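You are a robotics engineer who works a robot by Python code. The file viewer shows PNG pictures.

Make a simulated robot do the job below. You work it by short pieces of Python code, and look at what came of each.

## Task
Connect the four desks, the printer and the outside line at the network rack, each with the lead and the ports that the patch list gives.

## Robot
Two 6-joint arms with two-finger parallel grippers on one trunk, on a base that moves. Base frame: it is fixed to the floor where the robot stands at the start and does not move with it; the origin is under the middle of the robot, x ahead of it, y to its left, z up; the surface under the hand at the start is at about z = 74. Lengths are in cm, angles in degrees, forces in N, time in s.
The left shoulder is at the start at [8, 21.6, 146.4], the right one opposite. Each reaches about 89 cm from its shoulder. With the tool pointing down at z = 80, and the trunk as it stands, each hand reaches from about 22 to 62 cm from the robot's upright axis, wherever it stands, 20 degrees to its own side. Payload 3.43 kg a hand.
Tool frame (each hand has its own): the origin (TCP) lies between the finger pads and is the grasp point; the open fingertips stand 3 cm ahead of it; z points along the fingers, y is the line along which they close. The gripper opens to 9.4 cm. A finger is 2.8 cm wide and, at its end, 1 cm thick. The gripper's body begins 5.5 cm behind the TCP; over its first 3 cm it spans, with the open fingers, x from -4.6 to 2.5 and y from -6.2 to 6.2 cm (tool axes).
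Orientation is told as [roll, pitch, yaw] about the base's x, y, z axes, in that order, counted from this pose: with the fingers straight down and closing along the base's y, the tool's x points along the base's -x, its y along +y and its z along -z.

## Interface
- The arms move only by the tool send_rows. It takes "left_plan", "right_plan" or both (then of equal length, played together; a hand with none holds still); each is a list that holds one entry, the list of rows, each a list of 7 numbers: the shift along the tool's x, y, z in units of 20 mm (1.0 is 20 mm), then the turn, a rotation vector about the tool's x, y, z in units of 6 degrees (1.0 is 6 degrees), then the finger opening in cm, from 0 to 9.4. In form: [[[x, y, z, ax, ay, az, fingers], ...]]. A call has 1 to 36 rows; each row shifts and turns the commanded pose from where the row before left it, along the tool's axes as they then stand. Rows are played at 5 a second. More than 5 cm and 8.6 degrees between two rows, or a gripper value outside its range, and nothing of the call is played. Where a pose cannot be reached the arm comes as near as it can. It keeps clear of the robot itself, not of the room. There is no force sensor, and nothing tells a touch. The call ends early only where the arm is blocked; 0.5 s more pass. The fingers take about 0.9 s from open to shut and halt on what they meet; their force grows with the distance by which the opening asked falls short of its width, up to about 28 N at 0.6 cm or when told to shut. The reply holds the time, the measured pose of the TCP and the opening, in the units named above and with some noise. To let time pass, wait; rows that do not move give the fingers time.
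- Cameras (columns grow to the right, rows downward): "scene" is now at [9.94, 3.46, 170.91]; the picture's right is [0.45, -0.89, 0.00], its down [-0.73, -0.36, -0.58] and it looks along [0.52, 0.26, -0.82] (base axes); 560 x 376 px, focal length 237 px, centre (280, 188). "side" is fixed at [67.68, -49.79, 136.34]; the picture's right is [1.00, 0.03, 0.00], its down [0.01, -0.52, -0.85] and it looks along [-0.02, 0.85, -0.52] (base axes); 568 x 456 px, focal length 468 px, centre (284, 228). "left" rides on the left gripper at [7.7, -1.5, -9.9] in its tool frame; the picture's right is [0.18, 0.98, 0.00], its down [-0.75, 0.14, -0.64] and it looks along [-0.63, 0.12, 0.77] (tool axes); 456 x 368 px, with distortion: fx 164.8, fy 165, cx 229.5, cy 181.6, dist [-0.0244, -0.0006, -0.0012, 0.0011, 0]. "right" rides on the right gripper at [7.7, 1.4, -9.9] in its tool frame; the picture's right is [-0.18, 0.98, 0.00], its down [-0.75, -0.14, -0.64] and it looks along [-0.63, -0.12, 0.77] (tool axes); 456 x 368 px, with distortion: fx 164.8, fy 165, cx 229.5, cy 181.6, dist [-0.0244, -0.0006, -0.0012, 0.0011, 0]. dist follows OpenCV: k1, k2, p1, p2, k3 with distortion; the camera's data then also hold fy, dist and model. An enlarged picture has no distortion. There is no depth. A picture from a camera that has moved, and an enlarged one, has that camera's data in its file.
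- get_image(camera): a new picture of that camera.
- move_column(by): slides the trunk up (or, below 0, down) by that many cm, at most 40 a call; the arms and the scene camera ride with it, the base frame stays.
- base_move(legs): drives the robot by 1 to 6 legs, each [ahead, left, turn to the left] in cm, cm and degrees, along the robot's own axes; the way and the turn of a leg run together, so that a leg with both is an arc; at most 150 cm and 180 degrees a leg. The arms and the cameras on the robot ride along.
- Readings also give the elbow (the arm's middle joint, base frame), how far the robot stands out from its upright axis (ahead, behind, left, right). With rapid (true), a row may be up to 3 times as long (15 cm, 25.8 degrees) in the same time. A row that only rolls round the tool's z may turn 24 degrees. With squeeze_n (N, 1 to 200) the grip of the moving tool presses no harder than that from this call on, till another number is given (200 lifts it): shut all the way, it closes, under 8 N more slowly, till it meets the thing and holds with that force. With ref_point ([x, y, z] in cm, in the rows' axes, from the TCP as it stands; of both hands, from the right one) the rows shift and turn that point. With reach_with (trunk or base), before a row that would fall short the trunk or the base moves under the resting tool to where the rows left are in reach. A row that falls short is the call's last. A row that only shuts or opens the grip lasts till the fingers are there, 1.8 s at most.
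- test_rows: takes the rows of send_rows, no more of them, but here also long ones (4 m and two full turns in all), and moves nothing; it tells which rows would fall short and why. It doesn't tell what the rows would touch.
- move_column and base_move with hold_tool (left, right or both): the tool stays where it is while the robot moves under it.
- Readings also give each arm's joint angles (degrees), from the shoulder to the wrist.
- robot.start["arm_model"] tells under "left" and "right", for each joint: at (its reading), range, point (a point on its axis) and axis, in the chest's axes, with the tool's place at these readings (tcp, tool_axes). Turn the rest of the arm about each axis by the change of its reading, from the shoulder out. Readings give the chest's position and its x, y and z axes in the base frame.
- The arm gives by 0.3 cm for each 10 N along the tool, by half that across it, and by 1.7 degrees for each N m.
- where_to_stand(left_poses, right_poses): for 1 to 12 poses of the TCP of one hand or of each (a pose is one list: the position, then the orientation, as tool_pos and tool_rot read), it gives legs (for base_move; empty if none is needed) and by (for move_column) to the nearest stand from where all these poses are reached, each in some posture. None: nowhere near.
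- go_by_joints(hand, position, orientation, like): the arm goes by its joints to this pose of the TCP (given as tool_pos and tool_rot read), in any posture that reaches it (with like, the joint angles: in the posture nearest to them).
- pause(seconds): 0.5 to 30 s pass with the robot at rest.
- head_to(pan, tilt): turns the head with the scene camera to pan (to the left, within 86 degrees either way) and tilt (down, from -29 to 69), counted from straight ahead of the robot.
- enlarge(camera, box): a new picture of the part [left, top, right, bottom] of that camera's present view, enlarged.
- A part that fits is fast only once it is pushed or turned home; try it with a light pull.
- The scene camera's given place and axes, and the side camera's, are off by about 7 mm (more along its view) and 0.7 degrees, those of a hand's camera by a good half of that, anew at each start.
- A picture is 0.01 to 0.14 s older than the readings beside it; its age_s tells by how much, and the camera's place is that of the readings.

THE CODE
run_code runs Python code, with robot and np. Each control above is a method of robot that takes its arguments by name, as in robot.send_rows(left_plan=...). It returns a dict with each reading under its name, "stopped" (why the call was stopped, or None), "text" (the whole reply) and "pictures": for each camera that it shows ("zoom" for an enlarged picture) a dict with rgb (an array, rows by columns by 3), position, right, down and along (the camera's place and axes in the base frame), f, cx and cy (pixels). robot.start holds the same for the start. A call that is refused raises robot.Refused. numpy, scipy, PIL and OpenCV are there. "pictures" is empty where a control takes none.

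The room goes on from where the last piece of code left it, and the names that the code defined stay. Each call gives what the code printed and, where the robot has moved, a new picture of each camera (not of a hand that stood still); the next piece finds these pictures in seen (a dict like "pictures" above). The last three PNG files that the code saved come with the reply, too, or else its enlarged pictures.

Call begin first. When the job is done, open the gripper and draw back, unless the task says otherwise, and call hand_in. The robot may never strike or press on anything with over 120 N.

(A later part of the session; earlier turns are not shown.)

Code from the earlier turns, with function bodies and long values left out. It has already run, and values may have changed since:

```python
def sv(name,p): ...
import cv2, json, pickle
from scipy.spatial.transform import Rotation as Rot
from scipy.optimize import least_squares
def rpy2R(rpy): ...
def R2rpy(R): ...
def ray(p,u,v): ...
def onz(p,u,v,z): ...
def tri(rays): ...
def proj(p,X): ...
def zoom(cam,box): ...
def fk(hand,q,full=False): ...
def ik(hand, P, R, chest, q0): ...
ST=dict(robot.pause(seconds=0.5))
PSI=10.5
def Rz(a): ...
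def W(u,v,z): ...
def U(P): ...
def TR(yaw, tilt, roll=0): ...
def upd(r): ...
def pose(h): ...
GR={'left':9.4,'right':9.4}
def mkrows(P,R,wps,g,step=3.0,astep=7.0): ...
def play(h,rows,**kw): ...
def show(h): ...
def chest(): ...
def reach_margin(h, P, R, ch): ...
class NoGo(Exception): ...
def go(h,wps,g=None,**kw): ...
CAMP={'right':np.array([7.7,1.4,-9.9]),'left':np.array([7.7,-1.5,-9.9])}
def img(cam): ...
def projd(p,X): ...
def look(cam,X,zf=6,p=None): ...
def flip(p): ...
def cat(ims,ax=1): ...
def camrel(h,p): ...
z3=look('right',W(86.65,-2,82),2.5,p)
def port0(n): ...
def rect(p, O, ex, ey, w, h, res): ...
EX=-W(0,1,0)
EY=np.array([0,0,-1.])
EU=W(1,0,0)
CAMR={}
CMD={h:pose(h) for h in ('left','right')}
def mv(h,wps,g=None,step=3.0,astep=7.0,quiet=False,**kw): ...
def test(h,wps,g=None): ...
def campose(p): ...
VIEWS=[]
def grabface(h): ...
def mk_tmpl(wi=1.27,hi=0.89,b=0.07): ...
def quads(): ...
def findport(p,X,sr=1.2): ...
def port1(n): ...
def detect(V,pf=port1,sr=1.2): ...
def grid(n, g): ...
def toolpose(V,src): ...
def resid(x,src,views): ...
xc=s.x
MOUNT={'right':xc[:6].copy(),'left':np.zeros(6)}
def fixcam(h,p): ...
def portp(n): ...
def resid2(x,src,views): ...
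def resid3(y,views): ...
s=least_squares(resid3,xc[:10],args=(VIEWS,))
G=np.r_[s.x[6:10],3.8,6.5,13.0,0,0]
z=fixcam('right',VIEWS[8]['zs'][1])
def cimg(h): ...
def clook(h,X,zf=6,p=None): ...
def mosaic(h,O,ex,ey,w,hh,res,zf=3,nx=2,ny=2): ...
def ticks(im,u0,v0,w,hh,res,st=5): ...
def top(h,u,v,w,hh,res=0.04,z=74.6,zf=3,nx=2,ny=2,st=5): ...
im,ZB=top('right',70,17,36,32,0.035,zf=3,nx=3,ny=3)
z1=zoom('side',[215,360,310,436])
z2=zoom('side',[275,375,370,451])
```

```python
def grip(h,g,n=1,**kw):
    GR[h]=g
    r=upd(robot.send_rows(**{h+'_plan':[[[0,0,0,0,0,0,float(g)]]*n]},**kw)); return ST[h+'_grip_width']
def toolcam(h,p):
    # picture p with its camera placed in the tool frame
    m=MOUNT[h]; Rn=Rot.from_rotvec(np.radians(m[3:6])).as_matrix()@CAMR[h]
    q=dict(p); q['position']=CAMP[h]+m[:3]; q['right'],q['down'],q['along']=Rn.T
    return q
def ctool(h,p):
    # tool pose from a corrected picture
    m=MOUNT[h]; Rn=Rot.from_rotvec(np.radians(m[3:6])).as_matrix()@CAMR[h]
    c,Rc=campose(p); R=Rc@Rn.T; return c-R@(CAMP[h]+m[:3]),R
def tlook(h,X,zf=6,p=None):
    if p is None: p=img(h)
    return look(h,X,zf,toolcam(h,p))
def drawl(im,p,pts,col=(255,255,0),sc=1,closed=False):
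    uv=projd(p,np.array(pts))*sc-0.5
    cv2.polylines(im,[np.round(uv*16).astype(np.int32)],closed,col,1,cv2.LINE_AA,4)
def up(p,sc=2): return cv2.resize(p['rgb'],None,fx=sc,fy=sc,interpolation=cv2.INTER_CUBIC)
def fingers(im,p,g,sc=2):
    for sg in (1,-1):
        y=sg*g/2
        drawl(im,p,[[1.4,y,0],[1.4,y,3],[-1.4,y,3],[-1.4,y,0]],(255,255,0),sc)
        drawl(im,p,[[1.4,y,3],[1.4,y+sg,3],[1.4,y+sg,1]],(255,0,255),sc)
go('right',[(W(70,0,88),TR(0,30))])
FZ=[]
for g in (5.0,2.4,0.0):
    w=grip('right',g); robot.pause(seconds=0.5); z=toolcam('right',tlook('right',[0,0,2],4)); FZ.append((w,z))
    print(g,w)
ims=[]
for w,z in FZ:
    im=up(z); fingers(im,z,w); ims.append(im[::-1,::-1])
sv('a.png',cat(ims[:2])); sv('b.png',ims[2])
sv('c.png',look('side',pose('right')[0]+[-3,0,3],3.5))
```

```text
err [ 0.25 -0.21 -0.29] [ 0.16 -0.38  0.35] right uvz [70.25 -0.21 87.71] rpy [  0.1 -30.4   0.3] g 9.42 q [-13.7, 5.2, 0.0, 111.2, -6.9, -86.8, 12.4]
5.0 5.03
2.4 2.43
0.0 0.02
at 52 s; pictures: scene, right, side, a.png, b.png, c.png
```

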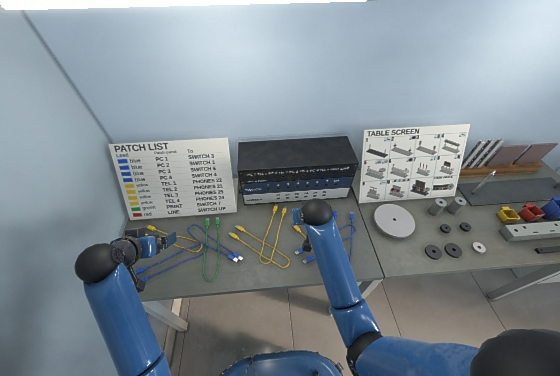

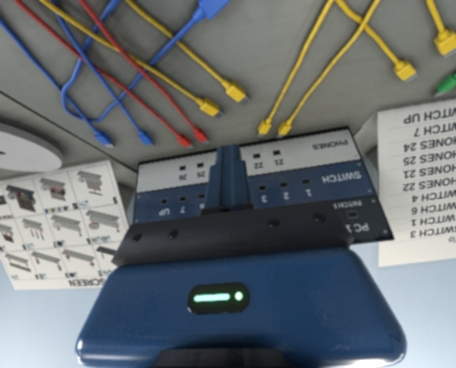

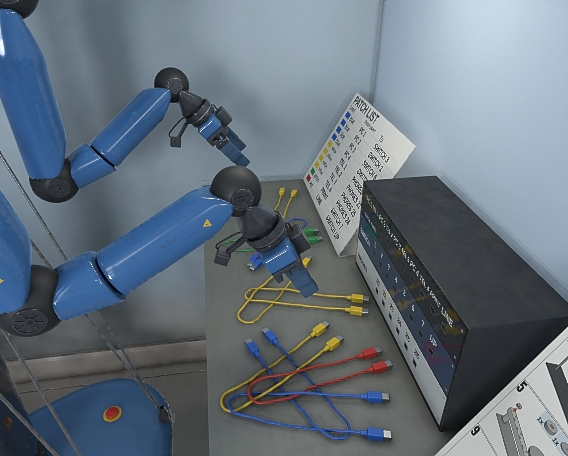

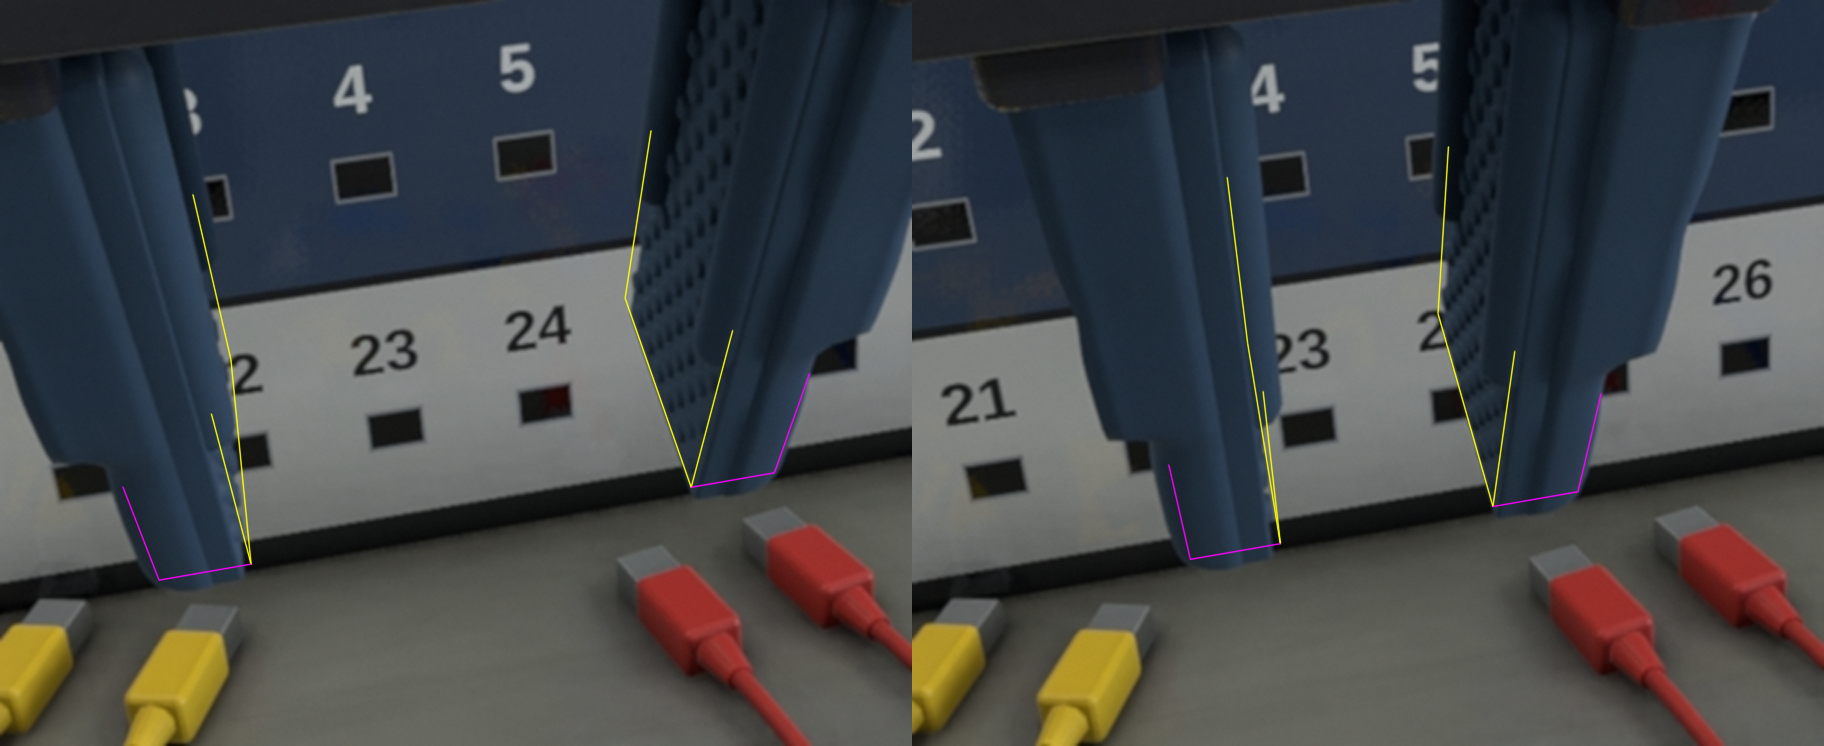

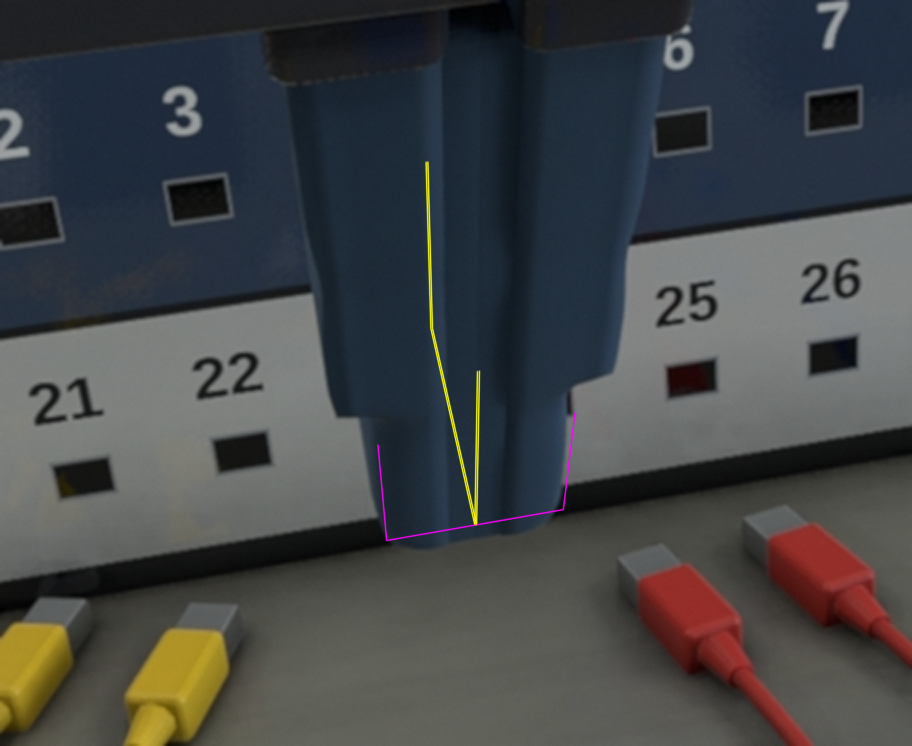

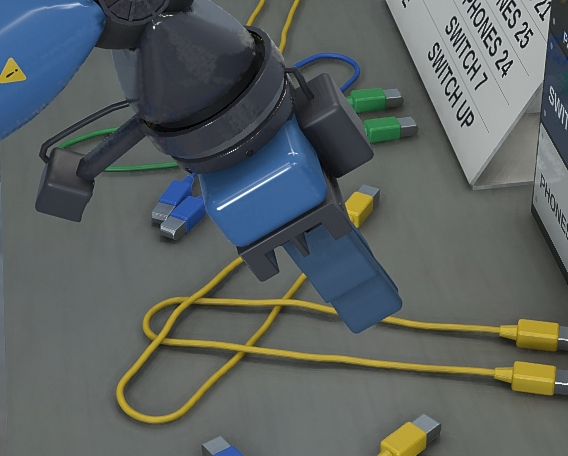

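```python
TZ=74.15
PV=[]
Xp=W(82,-8,74.7)
for u,v,z,yaw,tilt in [(80.5,-9,82,10,25),(80,-4,82,-40,30),(79,-12,82,45,30)]:
    go('right',[(W(u,v,z),TR(yaw,tilt))],g=9.0)
    PV.append(clook('right',Xp,5))
sv('a.png',cat([up(z)[::-1,::-1] for z in PV[:2]])); sv('b.png',up(PV[2])[::-1,::-1])
```

```text
err [ 0.04 -0.09  0.01] [ 0.31 -0.31  0.39] right uvz [80.54 -9.09 82.01] rpy [  0.2 -25.4  10.3] g 8.93 q [2.1, 20.6, 0.0, 81.1, 5.3, -76.8, -12.0]
 err [ 0.21 -0.04  0.02] [ 0.1  -0.52  0.1 ] right uvz [80.21 -4.04 82.02] rpy [  0.4 -30.4 -40.1] g 8.93 q [-13.3, 23.3, 0.0, 75.6, -24.1, -80.4, 54.0]
 err [ 0.11 -0.16 -0.05] [ 0.33 -0.22  0.6 ] right uvz [ 79.11 -12.16  81.95] rpy [  0.  -30.4  45.6] g 8.93 q [12.3, 22.2, 0.0, 77.0, 25.3, -82.5, -56.9]
at 59 s; pictures: scene, right, side, a.png, b.png
```

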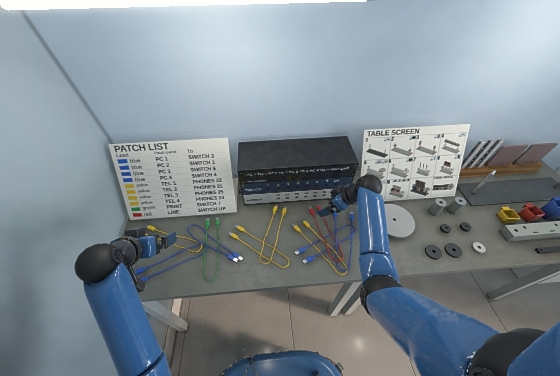

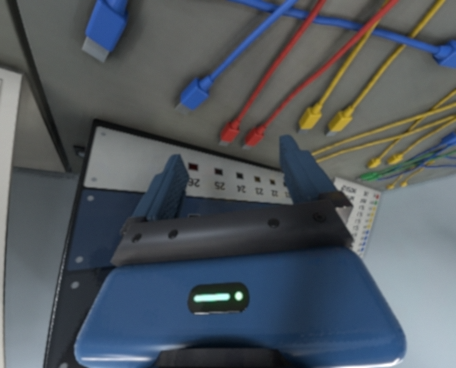

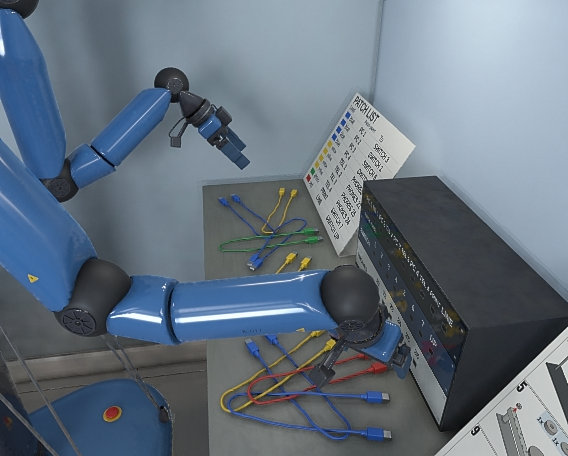

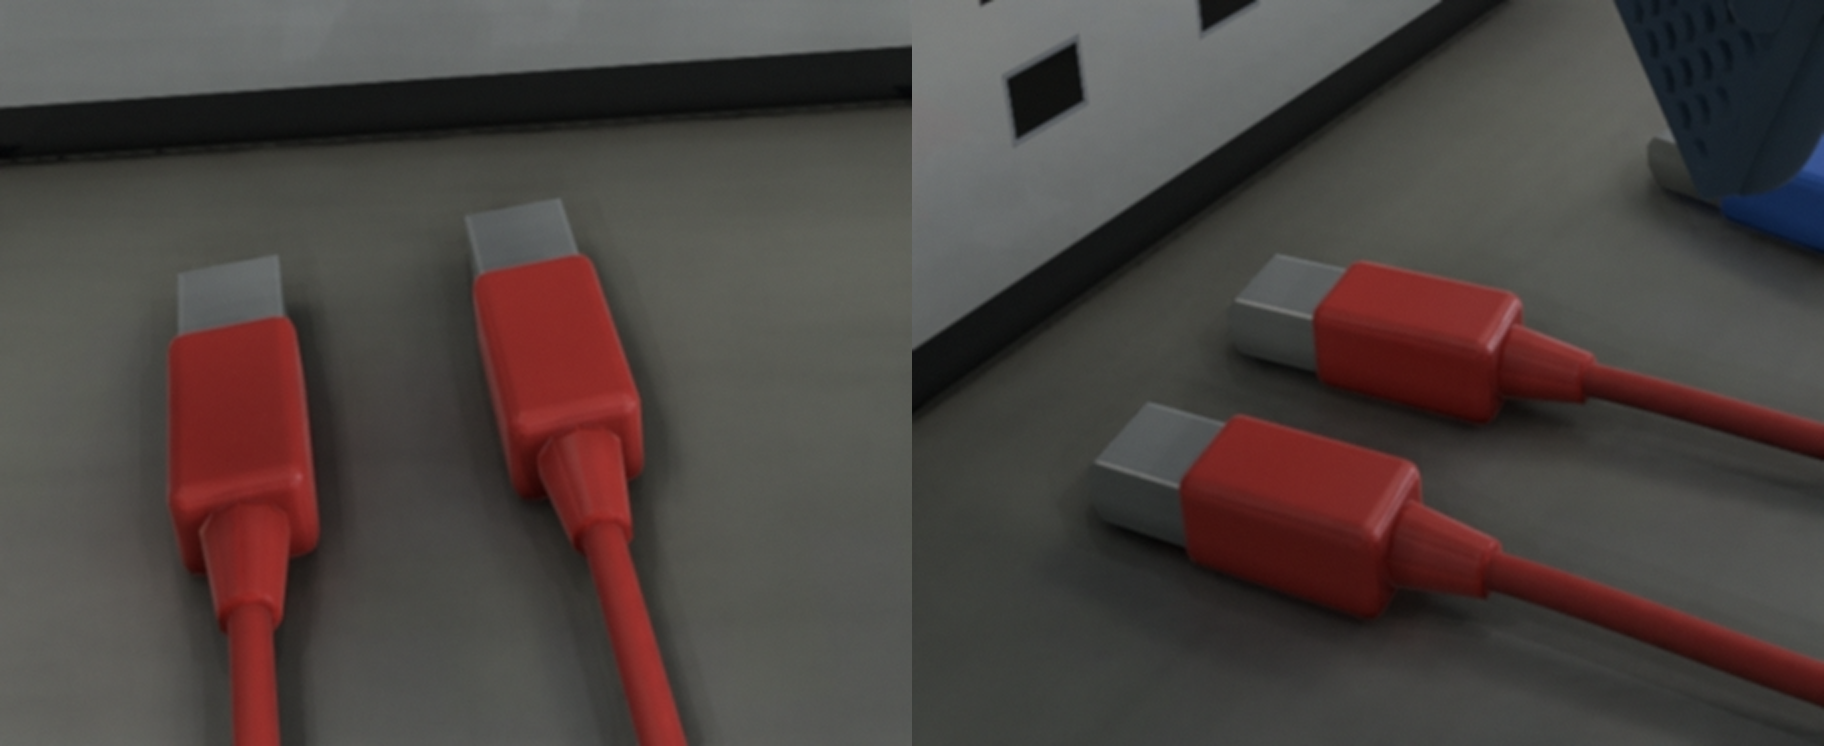

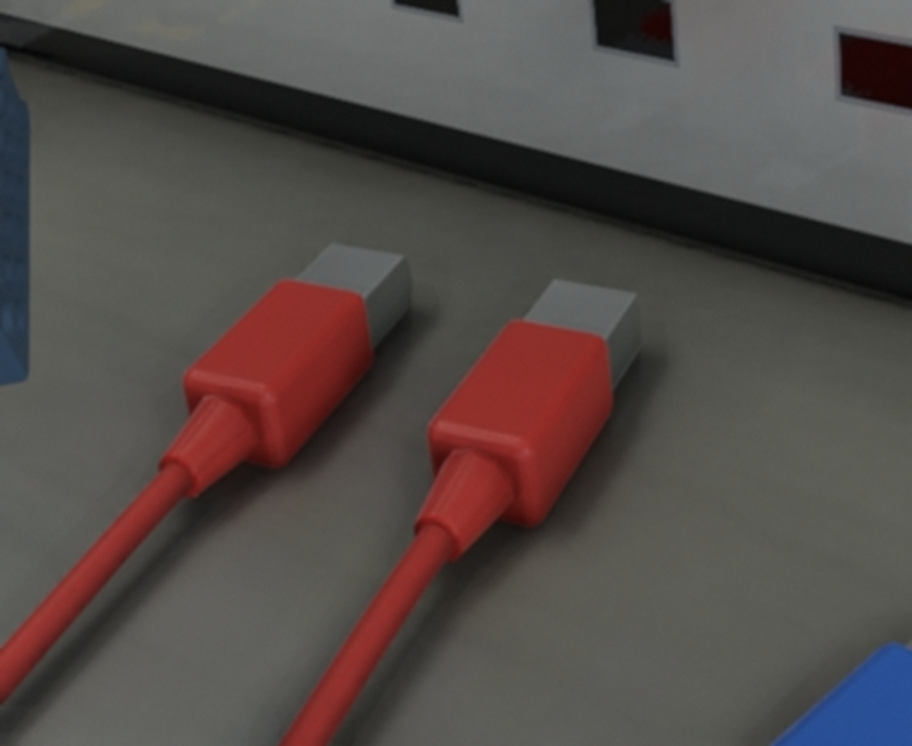

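```python
from scipy.spatial import ConvexHull
from scipy.ndimage import map_coordinates, gaussian_filter
DIM=dict(L=2.4,W=1.5,H=1.2,r=0.15,BL=1.1,b0=0.45,b1=0.29,TL=1.3,TW=1.2,TH=0.8)
def fib(n):
    i=np.arange(n)+.5; ph=np.arccos(1-2*i/n); th=np.pi*(1+5**.5)*i
    return np.c_[np.cos(th)*np.sin(ph),np.sin(th)*np.sin(ph),np.cos(ph)]
SPH=np.r_[fib(160),np.eye(3),-np.eye(3)]; SG=np.where(SPH>=0,1.,-1.)
CIR=np.c_[np.zeros(20),np.cos(np.arange(20)*np.pi/10),np.sin(np.arange(20)*np.pi/10)]
def parts(D):
    hs=np.array([D['L'],D['W'],D['H']])/2-D['r']
    body=SG*hs+SPH*D['r']+[-D['L']/2,0,0]
    boot=np.r_[CIR*D['b0']+[-D['L'],0,0],CIR*D['b1']+[-D['L']-D['BL'],0,0]]
    return [body,boot]
def tipbox(D): return np.array([[x,y*D['TW']/2,z*D['TH']/2] for x in (0,D['TL']) for y in (-1,1) for z in (-1,1)])
def cscore(rgb,col):
    a=cv2.GaussianBlur(rgb.astype(np.float32),(0,0),0.7); R_,G_,B_=a[...,0],a[...,1],a[...,2]
    return {'r':R_-(G_+B_)/2,'y':(R_+G_)/2-B_,'b':B_-(R_+G_)/2-0.25*(G_-R_).clip(0),'g':G_-(R_+B_)/2}[col]
def inpoly(poly,pt,m=0): return cv2.pointPolygonTest(poly,(float(pt[0]),float(pt[1])),True)>-m
def silpts(p,P,R,D,occ=None):
    ps=parts(D); uvs=[projd(p,x@R.T+P) for x in ps]; hulls=[ConvexHull(u).vertices for u in uvs]
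    polys=[u[h].astype(np.float32) for u,h in zip(uvs,hulls)]
    cl=R.T@(p['position']-P); ppc=p['f']/((P-p['position'])@p['along'])
    ex=[]
    if cl[0]>-0.5:
        t=projd(p,tipbox(D)@R.T+P); ex.append(t[ConvexHull(t).vertices].astype(np.float32))
    t=projd(p,np.r_[CIR*0.33+[-D['L']-D['BL']+0.05,0,0],CIR*0.4+[-D['L']-D['BL']-1.0,0,0]]@R.T+P); ex.append(t[ConvexHull(t).vertices].astype(np.float32))
    out=[]
    for k in (0,1):
        h=hulls[k]; u=uvs[k]; acc=0
        for a,b in zip(h,np.roll(h,-1)):
            e=u[b]-u[a]; l=np.linalg.norm(e); n=np.array([e[1],-e[0]])/max(l,1e-9); st=0.08*ppc
            while acc<l:
                t=acc/l; acc+=st; q=u[a]+t*e
                if inpoly(polys[1-k],q,0.06*ppc) or any(inpoly(x,q,0.03*ppc) for x in ex): continue
                X=(ps[k][a]*(1-t)+ps[k][b]*t)
                if occ is not None and occ(p['position'],R@X+P): continue
                out.append((k,a,b,t,n,q))
            acc-=l
    return out,ppc
def edges(p,sc,sp,ppc,rng):
    q=np.array([s[5] for s in sp]); n=np.array([s[4] for s in sp]); ts=np.arange(-rng*ppc-2,rng*ppc+2,0.5)
    uv=q[:,None]+ts[None,:,None]*n[:,None]-0.5
    pr=map_coordinates(sc,[uv[...,1],uv[...,0]],order=1,mode='constant',cval=np.nan)
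    gd=-(pr[:,4:]-pr[:,:-4])/2; tt=ts[2:-2]
    # prefer edges whose outside is colourless
    outv=pr[:,np.minimum(np.arange(len(tt))+8,len(ts)-1)]; inv=pr[:,np.maximum(np.arange(len(tt))-4,0)]
    wgt=np.clip(1-np.clip(outv,0,None)/np.clip(inv,5,None),0,1)
    g2=np.nan_to_num(gd*wgt,nan=-1)*np.exp(-0.3*(tt/(rng*ppc))**2)
    k=g2.argmax(1); i=np.arange(len(k)); gd=np.nan_to_num(gd)
    k=np.clip(k,3,len(tt)-4); kk=k[:,None]+np.arange(-3,4); w=np.clip(gd[i[:,None],kk],1e-3,None)**2
    t=(tt[kk]*w).sum(1)/w.sum(1); ok=g2[i,k]>2.5
    return q+t[:,None]*n,n,ok
def fitplug(pics,col,par,x0,rngs=(0.5,0.3,0.15,0.08,0.06),occ=None,prior=None):
    scs=[cscore(p['rgb'],col) for p in pics]; x=np.array(x0,float)
    for rng in rngs:
        data=[]
        for j,(p,sc) in enumerate(zip(pics,scs)):
            P,R,D=par(x,j); sp,ppc=silpts(p,P,R,D,occ); e,n,ok=edges(p,sc,sp,ppc,rng)
            sp=[s for s,o in zip(sp,ok) if o]
            data.append((p,np.array([s[0] for s in sp]),np.array([s[1] for s in sp]),np.array([s[2] for s in sp]),np.array([s[3] for s in sp])[:,None],e[ok],n[ok],ppc,len(ok)))
        def f(x):
            o=[]
            for j,(p,k,a,b,t,e,n,ppc,_) in enumerate(data):
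                if len(k)==0: continue
                P,R,D=par(x,j); ps=parts(D); al=np.r_[ps[0],ps[1]]; off=k*len(ps[0])
                X=al[a+off]*(1-t)+al[b+off]*t
                o.append(((projd(p,X@R.T+P)-e)*n).sum(1)/ppc)
            if prior is not None: o.append(prior(x))
            return np.concatenate(o)
        s=least_squares(f,x,loss='cauchy',f_scale=rng/4,diff_step=None,x_scale='jac'); x=s.x
    return x,dict(med=round(float(np.median(np.abs(s.fun))),3),n=[(len(d[1]),d[8]) for d in data],e=[d[5] for d in data])
def drawplug(im,p,P,R,D=None,sc=2,e=None):
    D=D or DIM
    for x in parts(D):
        u=projd(p,x@R.T+P); drawl(im,p,(x@R.T+P)[ConvexHull(u).vertices],(0,255,255),sc,True)
    t=tipbox(D)@R.T+P
    drawl(im,p,t[[1,5,7,3]],(255,0,255),sc); drawl(im,p,t[[4,5,7,6]],(255,0,255),sc,True)
    if e is not None:
        for q in e: cv2.circle(im,tuple(np.round(q*sc-.5).astype(int)),1,(255,255,255),-1)
    return im
def PR(yaw,pitch=0,roll=0): return Rz(PSI+yaw)@Rot.from_euler('y',-pitch,degrees=True).as_matrix()@Rot.from_euler('x',roll,degrees=True).as_matrix()
res=[]
for g0 in ([83.1,-8.95,10],[82.4,-5.6,9]):
    x,inf=fitplug(PV,'r',lambda x,j:(W(x[0],x[1],x[3]),PR(x[2]),DIM),g0+[74.75])
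    keys=['L','W','H','r','BL','b0','b1']
    par=lambda x,j:(W(x[0],x[1],x[3])+(W(*x[11+3*(j-1):14+3*(j-1)]) if j else 0),PR(x[2]),{**DIM,**dict(zip(keys,x[4:11]))})
    x,inf=fitplug(PV,'r',par,np.r_[x,[DIM[k] for k in keys],np.zeros(6)],rngs=(0.2,0.1,0.06,0.05),prior=lambda x:x[11:]*0.2)
    print(x.round(3).tolist(),inf['med'],inf['n']); res.append((x,inf))
ims=[]
for j,p in enumerate(PV):
    im=up(p)
    for x,inf in res: drawplug(im,p,*par(x,j),e=inf['e'][j])
    ims.append(im[::-1,::-1])
sv('a.png',cat(ims[:2])); sv('b.png',ims[2])
```

```text
[83.105, -8.862, 10.79, 74.668, 2.391, 1.399, 1.188, 0.213, 46.841, 0.401, -1.841, 0.115, -0.044, -0.218, -0.199, -0.103, -0.026] 0.002 [(74, 715), (72, 5941), (70, 906)]
[82.414, -5.537, 10.77, 74.654, 2.392, 1.395, 1.198, 0.213, -1270086.792, -140.744, 214424.859, -0.033, -0.04, -0.049, 0.031, -0.031, 0.021] 0.006 [(0, 52911), (0, 12706), (0, 113525)]
at 59 s; pictures: a.png, b.png
```

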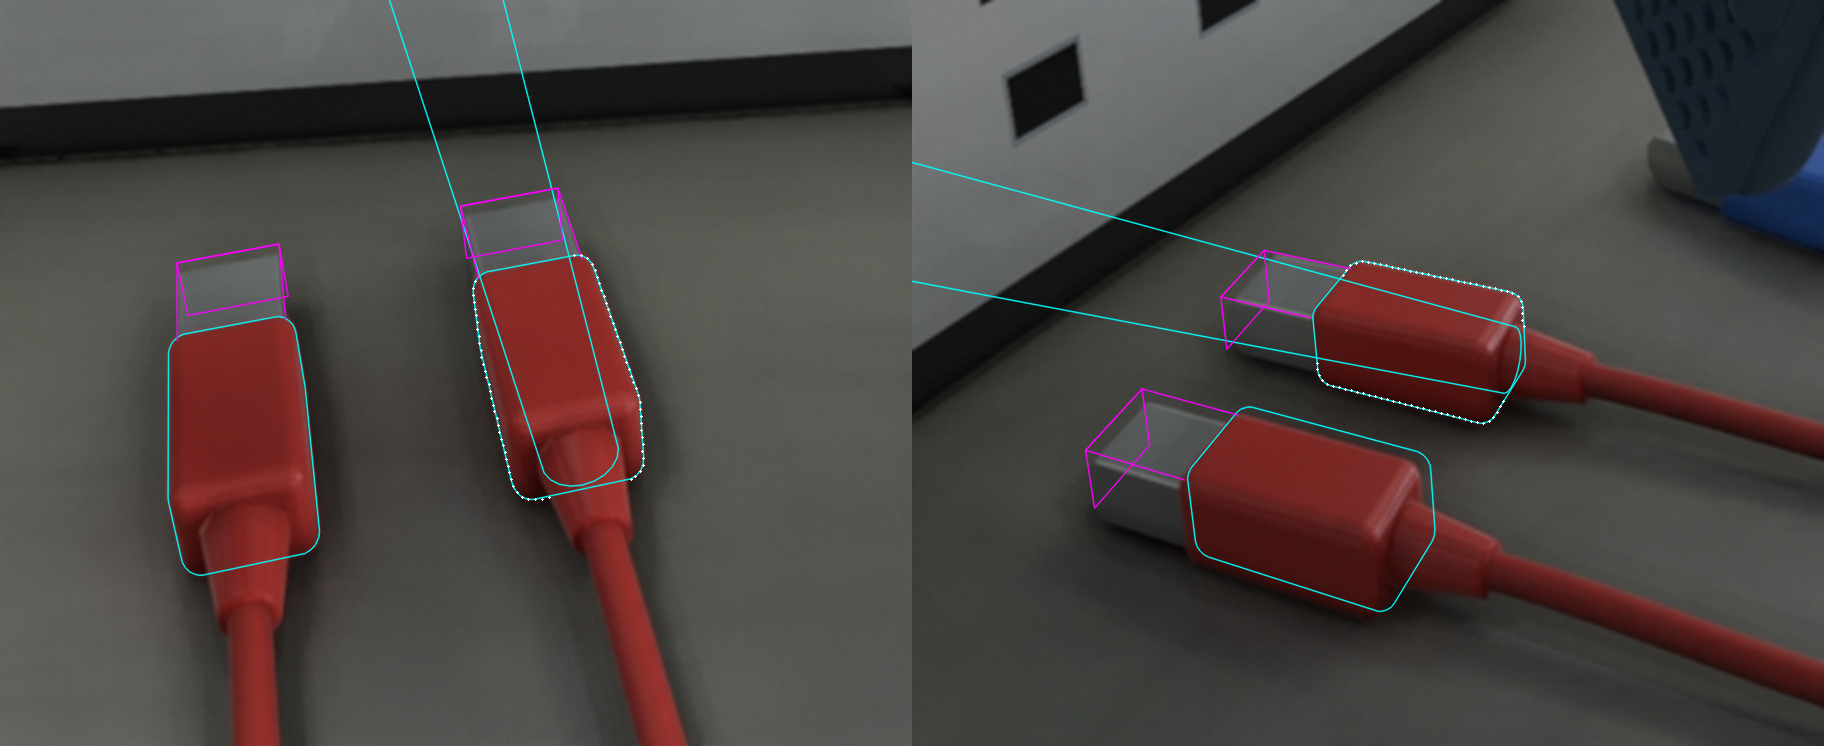

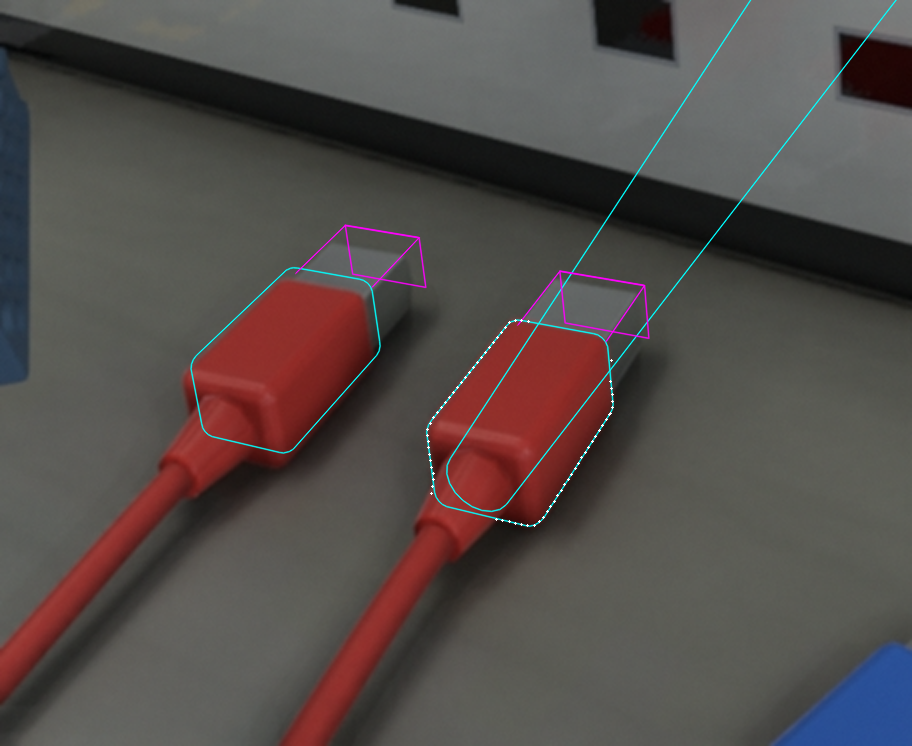

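```python
DIM.update(L=2.4,W=1.4,H=1.2,r=0.21,BL=1.0,b0=0.45,b1=0.29,TL=1.15,TW=1.16,TH=0.8)
res=[]
keys=['b0','b1']
par=lambda x,j:(W(x[0],x[1],x[3])+(W(*x[6+3*(j-1):9+3*(j-1)]) if j else 0),PR(x[2]),{**DIM,**dict(zip(keys,x[4:6]))})
for g0 in ([83.1,-8.86,10.8],[82.41,-5.54,10.8]):
    x,inf=fitplug(PV,'r',par,np.r_[g0,74.66,0.45,0.29,np.zeros(6)],rngs=(0.2,0.1,0.06,0.05),prior=lambda x:x[6:]*0.2)
    print(x.round(3).tolist(),inf['med'],inf['n']); res.append((x,inf))
ims=[]
for j,p in enumerate(PV):
    im=up(p,3)
    for x,inf in res: drawplug(im,p,*par(x,j),sc=3)
    c=projd(p,W(82,-7.2,74.7))*3
    ims.append(im[max(int(c[1])-330,0):int(c[1])+330,max(int(c[0])-450,0):int(c[0])+450][::-1,::-1])
sv('a.png',cat(ims[:2])); sv('b.png',ims[2])
```

```text
[83.148, -8.861, 10.729, 74.624, 0.442, 0.292, 0.152, -0.147, -0.263, -0.154, -0.035, -0.064] 0.002 [(97, 97), (106, 106), (91, 91)]
[82.454, -5.524, 10.871, 74.614, 0.443, 0.291, 0.122, -0.106, -0.241, -0.131, 0.001, -0.073] 0.004 [(97, 97), (107, 107), (97, 97)]
at 59 s; pictures: a.png, b.png
```

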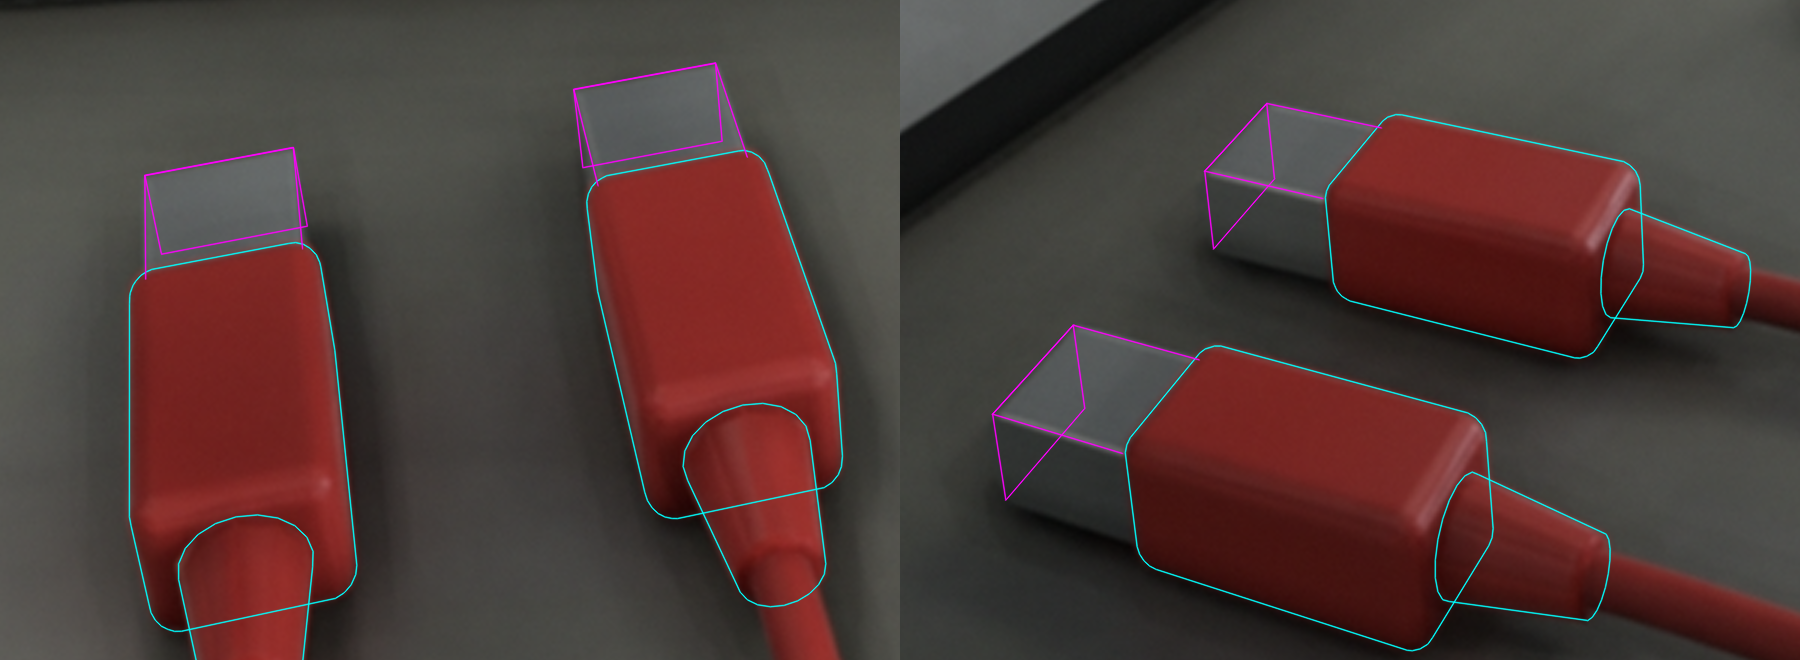

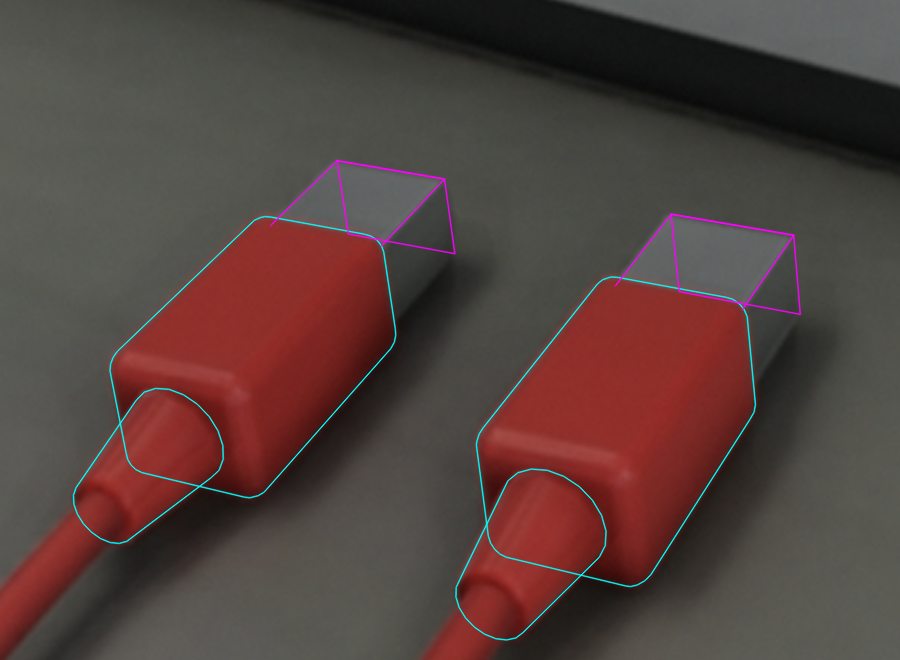

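```python
DIM.update(b0=0.443,b1=0.291,TL=1.13,TW=1.17)
TZ=74.05; ZP=TZ+0.6
FOFF={'right':np.array([0.1,0.04,0.06]),'left':np.zeros(3)}
OFFS={h:(np.zeros(3),np.eye(3)) for h in ('left','right')}   # cmd = true + offset
TRUE={}
def meas(h):
    p=cimg(h); P,R=ctool(h,p); TRUE[h]=(P,R); return P,R,p
def learn(h,k=1.0):
    P,R,p=meas(h); o=CMD[h][0]-P; dR=CMD[h][1]@R.T
    o0,R0_=OFFS[h]
    OFFS[h]=(o0+k*(o-o0),Rot.from_rotvec(k*Rot.from_matrix(dR@R0_.T).as_rotvec()).as_matrix()@R0_)
    return P,R,p
def gt(h,wps,g=None,lrn=1.0,check=True,**kw):
    o,dR=OFFS[h]; w=[(np.array(P)+o,dR@R) for P,R in wps]
    (go if check else mv)(h,w,g,quiet=True,**kw)
    P,R,p=learn(h,lrn)
    return p
def toolrel(tilt): return PR(0).T@TR(0,tilt)     # tool axes in plug axes
def grasp_pose(h,P,Rp,tilt=25,back=0.3,clr=0.05,hh=0.6):
    Rt=Rp@toolrel(tilt); t=np.radians(tilt)
    corner=P+Rp@np.array([-(back+2.8*np.cos(t)),0,-hh+clr])
    return corner-Rt@(np.array([1.4,0,3.0])+FOFF[h]),Rt
def fingocc(h,Pt,Rt,g,m=0.08):
    o=FOFF[h]
    boxes=[(np.array([-1.4,g/2,-5])-m,np.array([1.4,g/2+1.05,3])+m),(np.array([-1.4,-g/2-1.05,-5])-m,np.array([1.4,-g/2,3])+m),
           (np.array([-1.4,g/2,-5])-m,np.array([1.4,g/2+1.5,0.9])+m),(np.array([-1.4,-g/2-1.5,-5])-m,np.array([1.4,-g/2,0.9])+m)]
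    def occ(c,X):
        a=Rt.T@(c-Pt)-o; b=Rt.T@(X-Pt)-o; d=b-a; d=np.where(np.abs(d)<1e-9,1e-9,d)
        for lo,hi in boxes:
            t1=(lo-a)/d;t2=(hi-a)/d; tn=np.minimum(t1,t2).max(); tf=np.maximum(t1,t2).min()
            if tn<tf and tf>0 and tn<1.3: return True
        return False
    return occ
def crop(im,p,X,sc,w=640,hh=560,fl=True):
    c=projd(p,X)*sc; x0=int(np.clip(c[0]-w/2,0,max(im.shape[1]-w,0))); y0=int(np.clip(c[1]-hh/2,0,max(im.shape[0]-hh,0)))
    im=im[y0:y0+hh,x0:x0+w]; return im[::-1,::-1].copy() if fl else im
def coarse(z,col,par,x0,steps):
    # grid search on colour mass inside against outside the outline
    sc=cscore(z['rgb'],col); m=np.clip(sc/np.percentile(sc[sc>15],70) if (sc>15).sum()>20 else sc*0,0,1).astype(np.float32)
    import itertools
    best=(-9,None); pb=parts(DIM); body=pb[0][::4]; boot=pb[1][::3]
    for d in itertools.product(*steps):
        x=np.array(x0,float); x[:len(d)]+=d; P,R,D=par(x,0); ppc=z['f']/((P-z['position'])@z['along'])
        a=np.zeros((m.shape[0]//2,m.shape[1]//2),np.uint8)
        for q in (body,boot): cv2.fillConvexPoly(a,cv2.convexHull(np.round(projd(z,q@R.T+P)/2).astype(np.int32)),1)
        k=max(int(0.25*ppc/2),1)*2+1; b=cv2.dilate(a,np.ones((k,k),np.uint8))-a; mm=m[:a.shape[0]*2:2,:a.shape[1]*2:2]
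        if a.sum()<10: continue
        s=(mm*a).sum()/a.sum()-(mm*b).sum()/max(b.sum(),1)
        if s>best[0]: best=(s,x)
    return best[1],best[0]
def seeplug(h,col,uvh,wide=True,zf=5,zc=None,roll=0,p=None):
    zc=ZP if zc is None else zc
    if p is None: p=cimg(h)
    Pt,Rt=ctool(h,p); X=W(uvh[0],uvh[1],zc)+PR(uvh[2])@[-1.2,0,0]
    z=clook(h,X,zf,p); par=lambda x,j:(W(x[0],x[1],zc),PR(x[2],0,roll),DIM); x=np.array(uvh[:3],float)
    if wide:
        x,s=coarse(z,col,par,x,[np.arange(-1.2,1.21,0.3),np.arange(-0.9,0.91,0.3),np.arange(-15,16,7.5)])
    occ=fingocc(h,Pt,Rt,ST[h+'_grip_width'])
    x,inf=fitplug([z],col,par,x,rngs=(0.3,0.15,0.08,0.06),occ=occ)
    im=drawplug(up(z),z,*par(x,0),e=inf['e'][0])
    # free fit as a check that it lies flat
    par6=lambda y,j:(W(y[0],y[1],y[3]),PR(y[2],y[4],y[5]),DIM)
    y,inf6=fitplug([z],col,par6,np.r_[x,zc,0,roll],rngs=(0.15,0.08,0.06),occ=occ,prior=lambda y:(y[3:]-[zc,0,roll])*[0.02,0.001,0.001])
    print(' plug',x.round(2),inf['med'],inf['n'],'| free',y.round(2),inf6['med'])
    return x,crop(im,z,X,2),y
def hover(h,uvh,tilt=25,dz=4.0,g=4.0,via=[]):
    P,R=grasp_pose(h,W(uvh[0],uvh[1],ZP),PR(uvh[2]),tilt)
    return gt(h,via+[(P+[0,0,dz],R)],g=g)
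p=hover('right',[80.3,-15.25,-10],g=5)
xA,im,_=seeplug('right','b',[80.3,-15.25,-10],p=p); sv('a.png',im); print(OFFS['right'][0])
```

```text
plug [ 80.24 -15.19 -11.29] 0.006 [(94, 94)] | free [ 80.39 -15.23 -11.2   74.49  -2.8    0.04] 0.003
[-0.29  0.03  0.06]
at 61 s; pictures: scene, right, side, a.png
```

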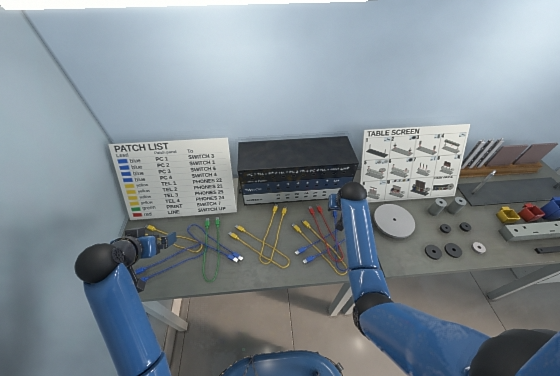

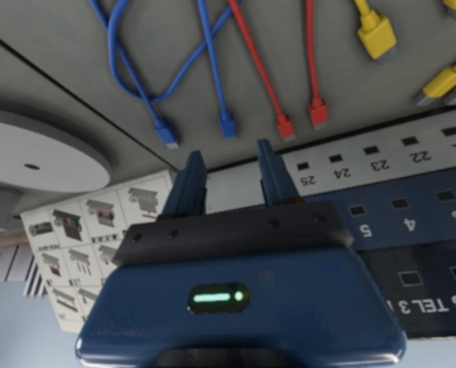

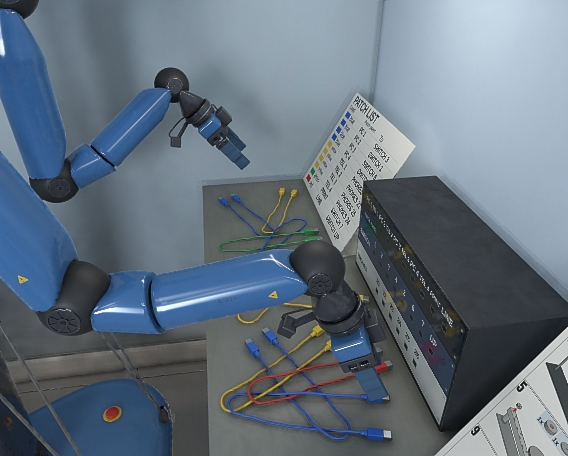

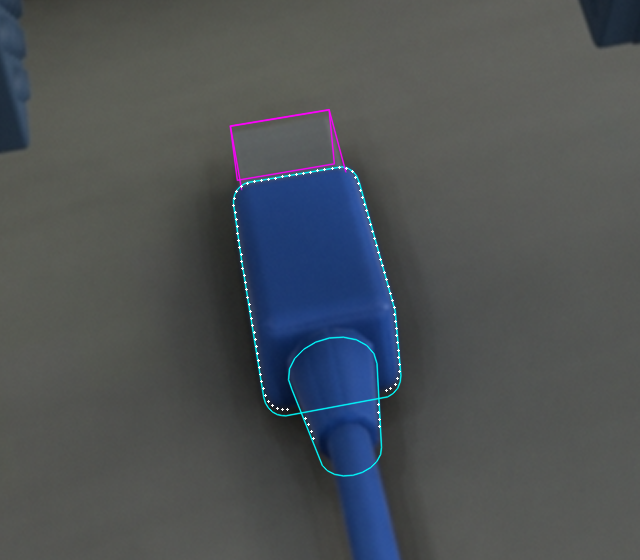

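```python
h='right'
Pg,Rg=grasp_pose(h,W(80.33,-15.21,ZP),PR(-11.2),25)
p=gt(h,[(Pg+[0,0,1.5],Rg)],g=3.0)
def rep(h,Pt,Rt): 
    P,R=TRUE[h]; print('  true-target',U(P-Pt),np.degrees(U(Rot.from_matrix(R@Rt.T).as_rotvec())))
rep(h,Pg,Rg)
for dz in (0.6,0.4,0.25,0.1,0.0,-0.1,-0.2,-0.3):
    p=gt(h,[(Pg+[0,0,dz],Rg)],lrn=0.0); print(dz,end=''); rep(h,Pg,Rg)
z=clook(h,W(79.2,-15,ZP),5,p); sv('a.png',up(z)[::-1,::-1]); sv('b.png',look('side',W(79.2,-15,ZP+1),6))
p=gt(h,[(Pg+[0,0,0.2],Rg)],lrn=0.0); rep(h,Pg,Rg)
```

```text
true-target [-0.13  0.02  1.42] [-0.12 -0.11  0.17]
0.6  true-target [0.04 0.09 0.53] [-0.24 -0.08  0.13]
0.4  true-target [-0.08  0.13  0.54] [-0.21  0.01  0.24]
0.25  true-target [-0.01 -0.04  0.21] [-0.2  -0.03  0.27]
0.1  true-target [-0.11  0.19  0.17] [-0.27 -0.05  0.24]
0.0  true-target [0.01 0.14 0.11] [-0.2   0.04  0.23]
-0.1  true-target [0.03 0.14 0.08] [-0.2   0.04  0.23]
-0.2  true-target [-0.13  0.07 -0.11] [-0.21 -0.01  0.2 ]
-0.3  true-target [-0.11  0.07 -0.12] [-0.21 -0.08  0.21]
  true-target [0.02 0.1  0.19] [-0.15 -0.03  0.26]
at 66 s; pictures: scene, right, side, a.png, b.png
```

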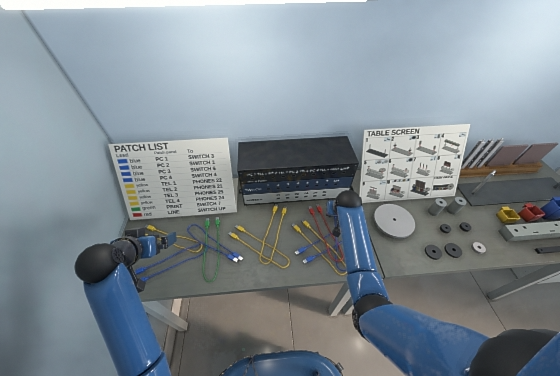

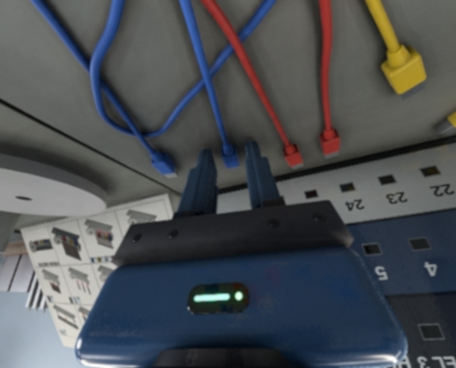

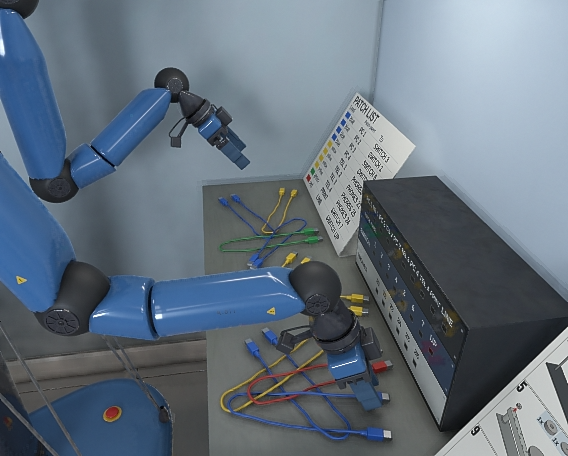

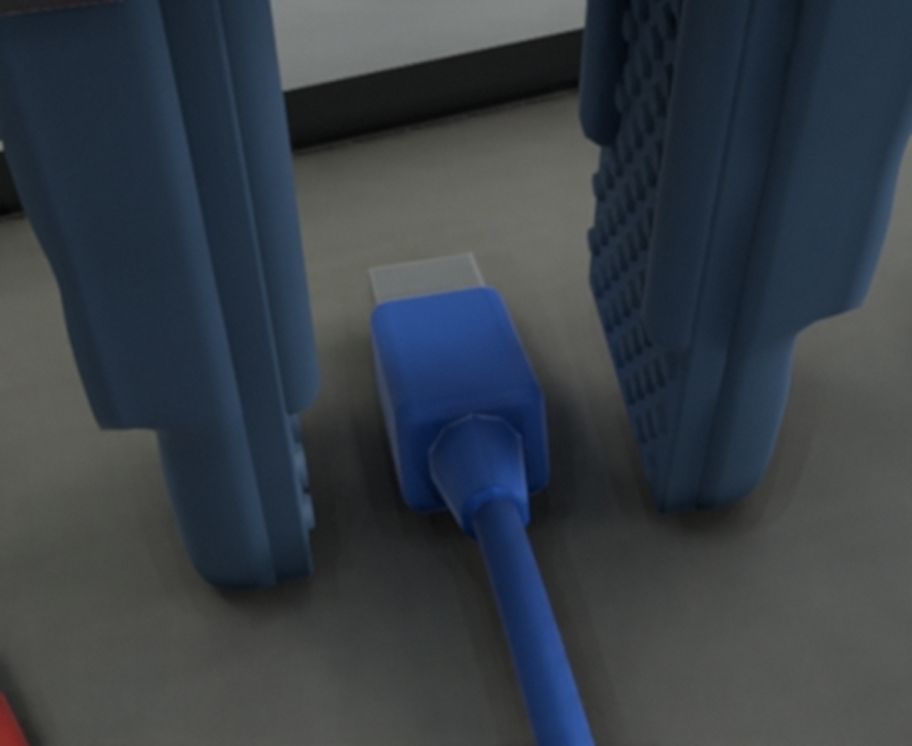

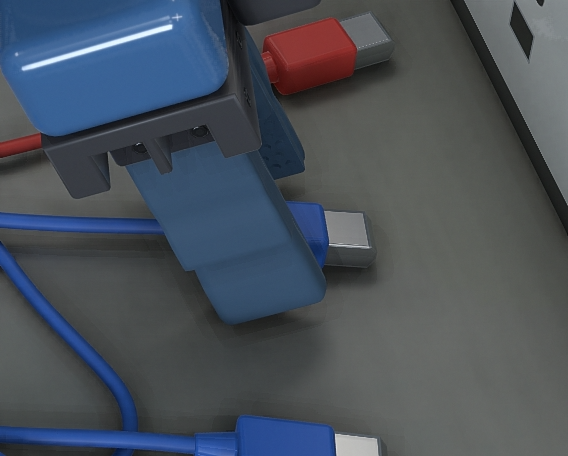

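```python
INH={}
def inhand(h,col,tilt=25,back=0.3,zf=6,x0=None,free=False):
    Pt,Rt=grasp_pose(h,np.zeros(3),np.eye(3),tilt,back)
    P0=-Rt.T@Pt; Rp0=Rt.T
    def par(x,j):
        return P0+Rp0@np.array([x[0],x[1],x[2]]),Rp0@Rot.from_euler('zyx',[x[4],-x[3],x[5]],degrees=True).as_matrix(),DIM
    z=toolcam(h,tlook(h,P0+Rp0@[-0.8,0,0.3],zf))
    occ=fingocc(h,np.zeros(3),np.eye(3),1.4,m=0.06)
    x=np.zeros(6) if x0 is None else np.array(x0)
    x,inf=fitplug([z],col,par,x,rngs=(0.3,0.2,0.1,0.06,0.05),occ=occ,prior=lambda x:x*np.array([0.02,0.02,0.02,0.001,0.01,0.01]))
    P,R,_=par(x,0); INH[h]=(P,R)
    im=drawplug(up(z),z,P,R,e=inf['e'][0])
    print(' inhand',x.round(2),inf['med'],inf['n'],'grip',ST[h+'_grip_width'])
    return x,im[::-1,::-1].copy()
p=gt(h,[(Pg+[0,0,-0.1],Rg)],lrn=0.0); rep(h,Pg,Rg)
print(grip(h,0.0,squeeze_n=200))
p=gt(h,[(Pg+[0,0,1],Rg),(Pg+W(-1,0,5),Rg)],step=1.5)
x,im=inhand(h,'b'); sv('a.png',im); sv('b.png',look('side',W(78.2,-15,ZP+5),6))
```

```text
true-target [-0.05  0.26 -0.02] [-0.17 -0.06  0.22]
1.28
 inhand [ 0.21 -0.03 -0.21 -0.11 -0.25 -0.08] 0.002 [(18, 21)] grip 1.28
at 69 s; pictures: scene, right, side, a.png, b.png
```

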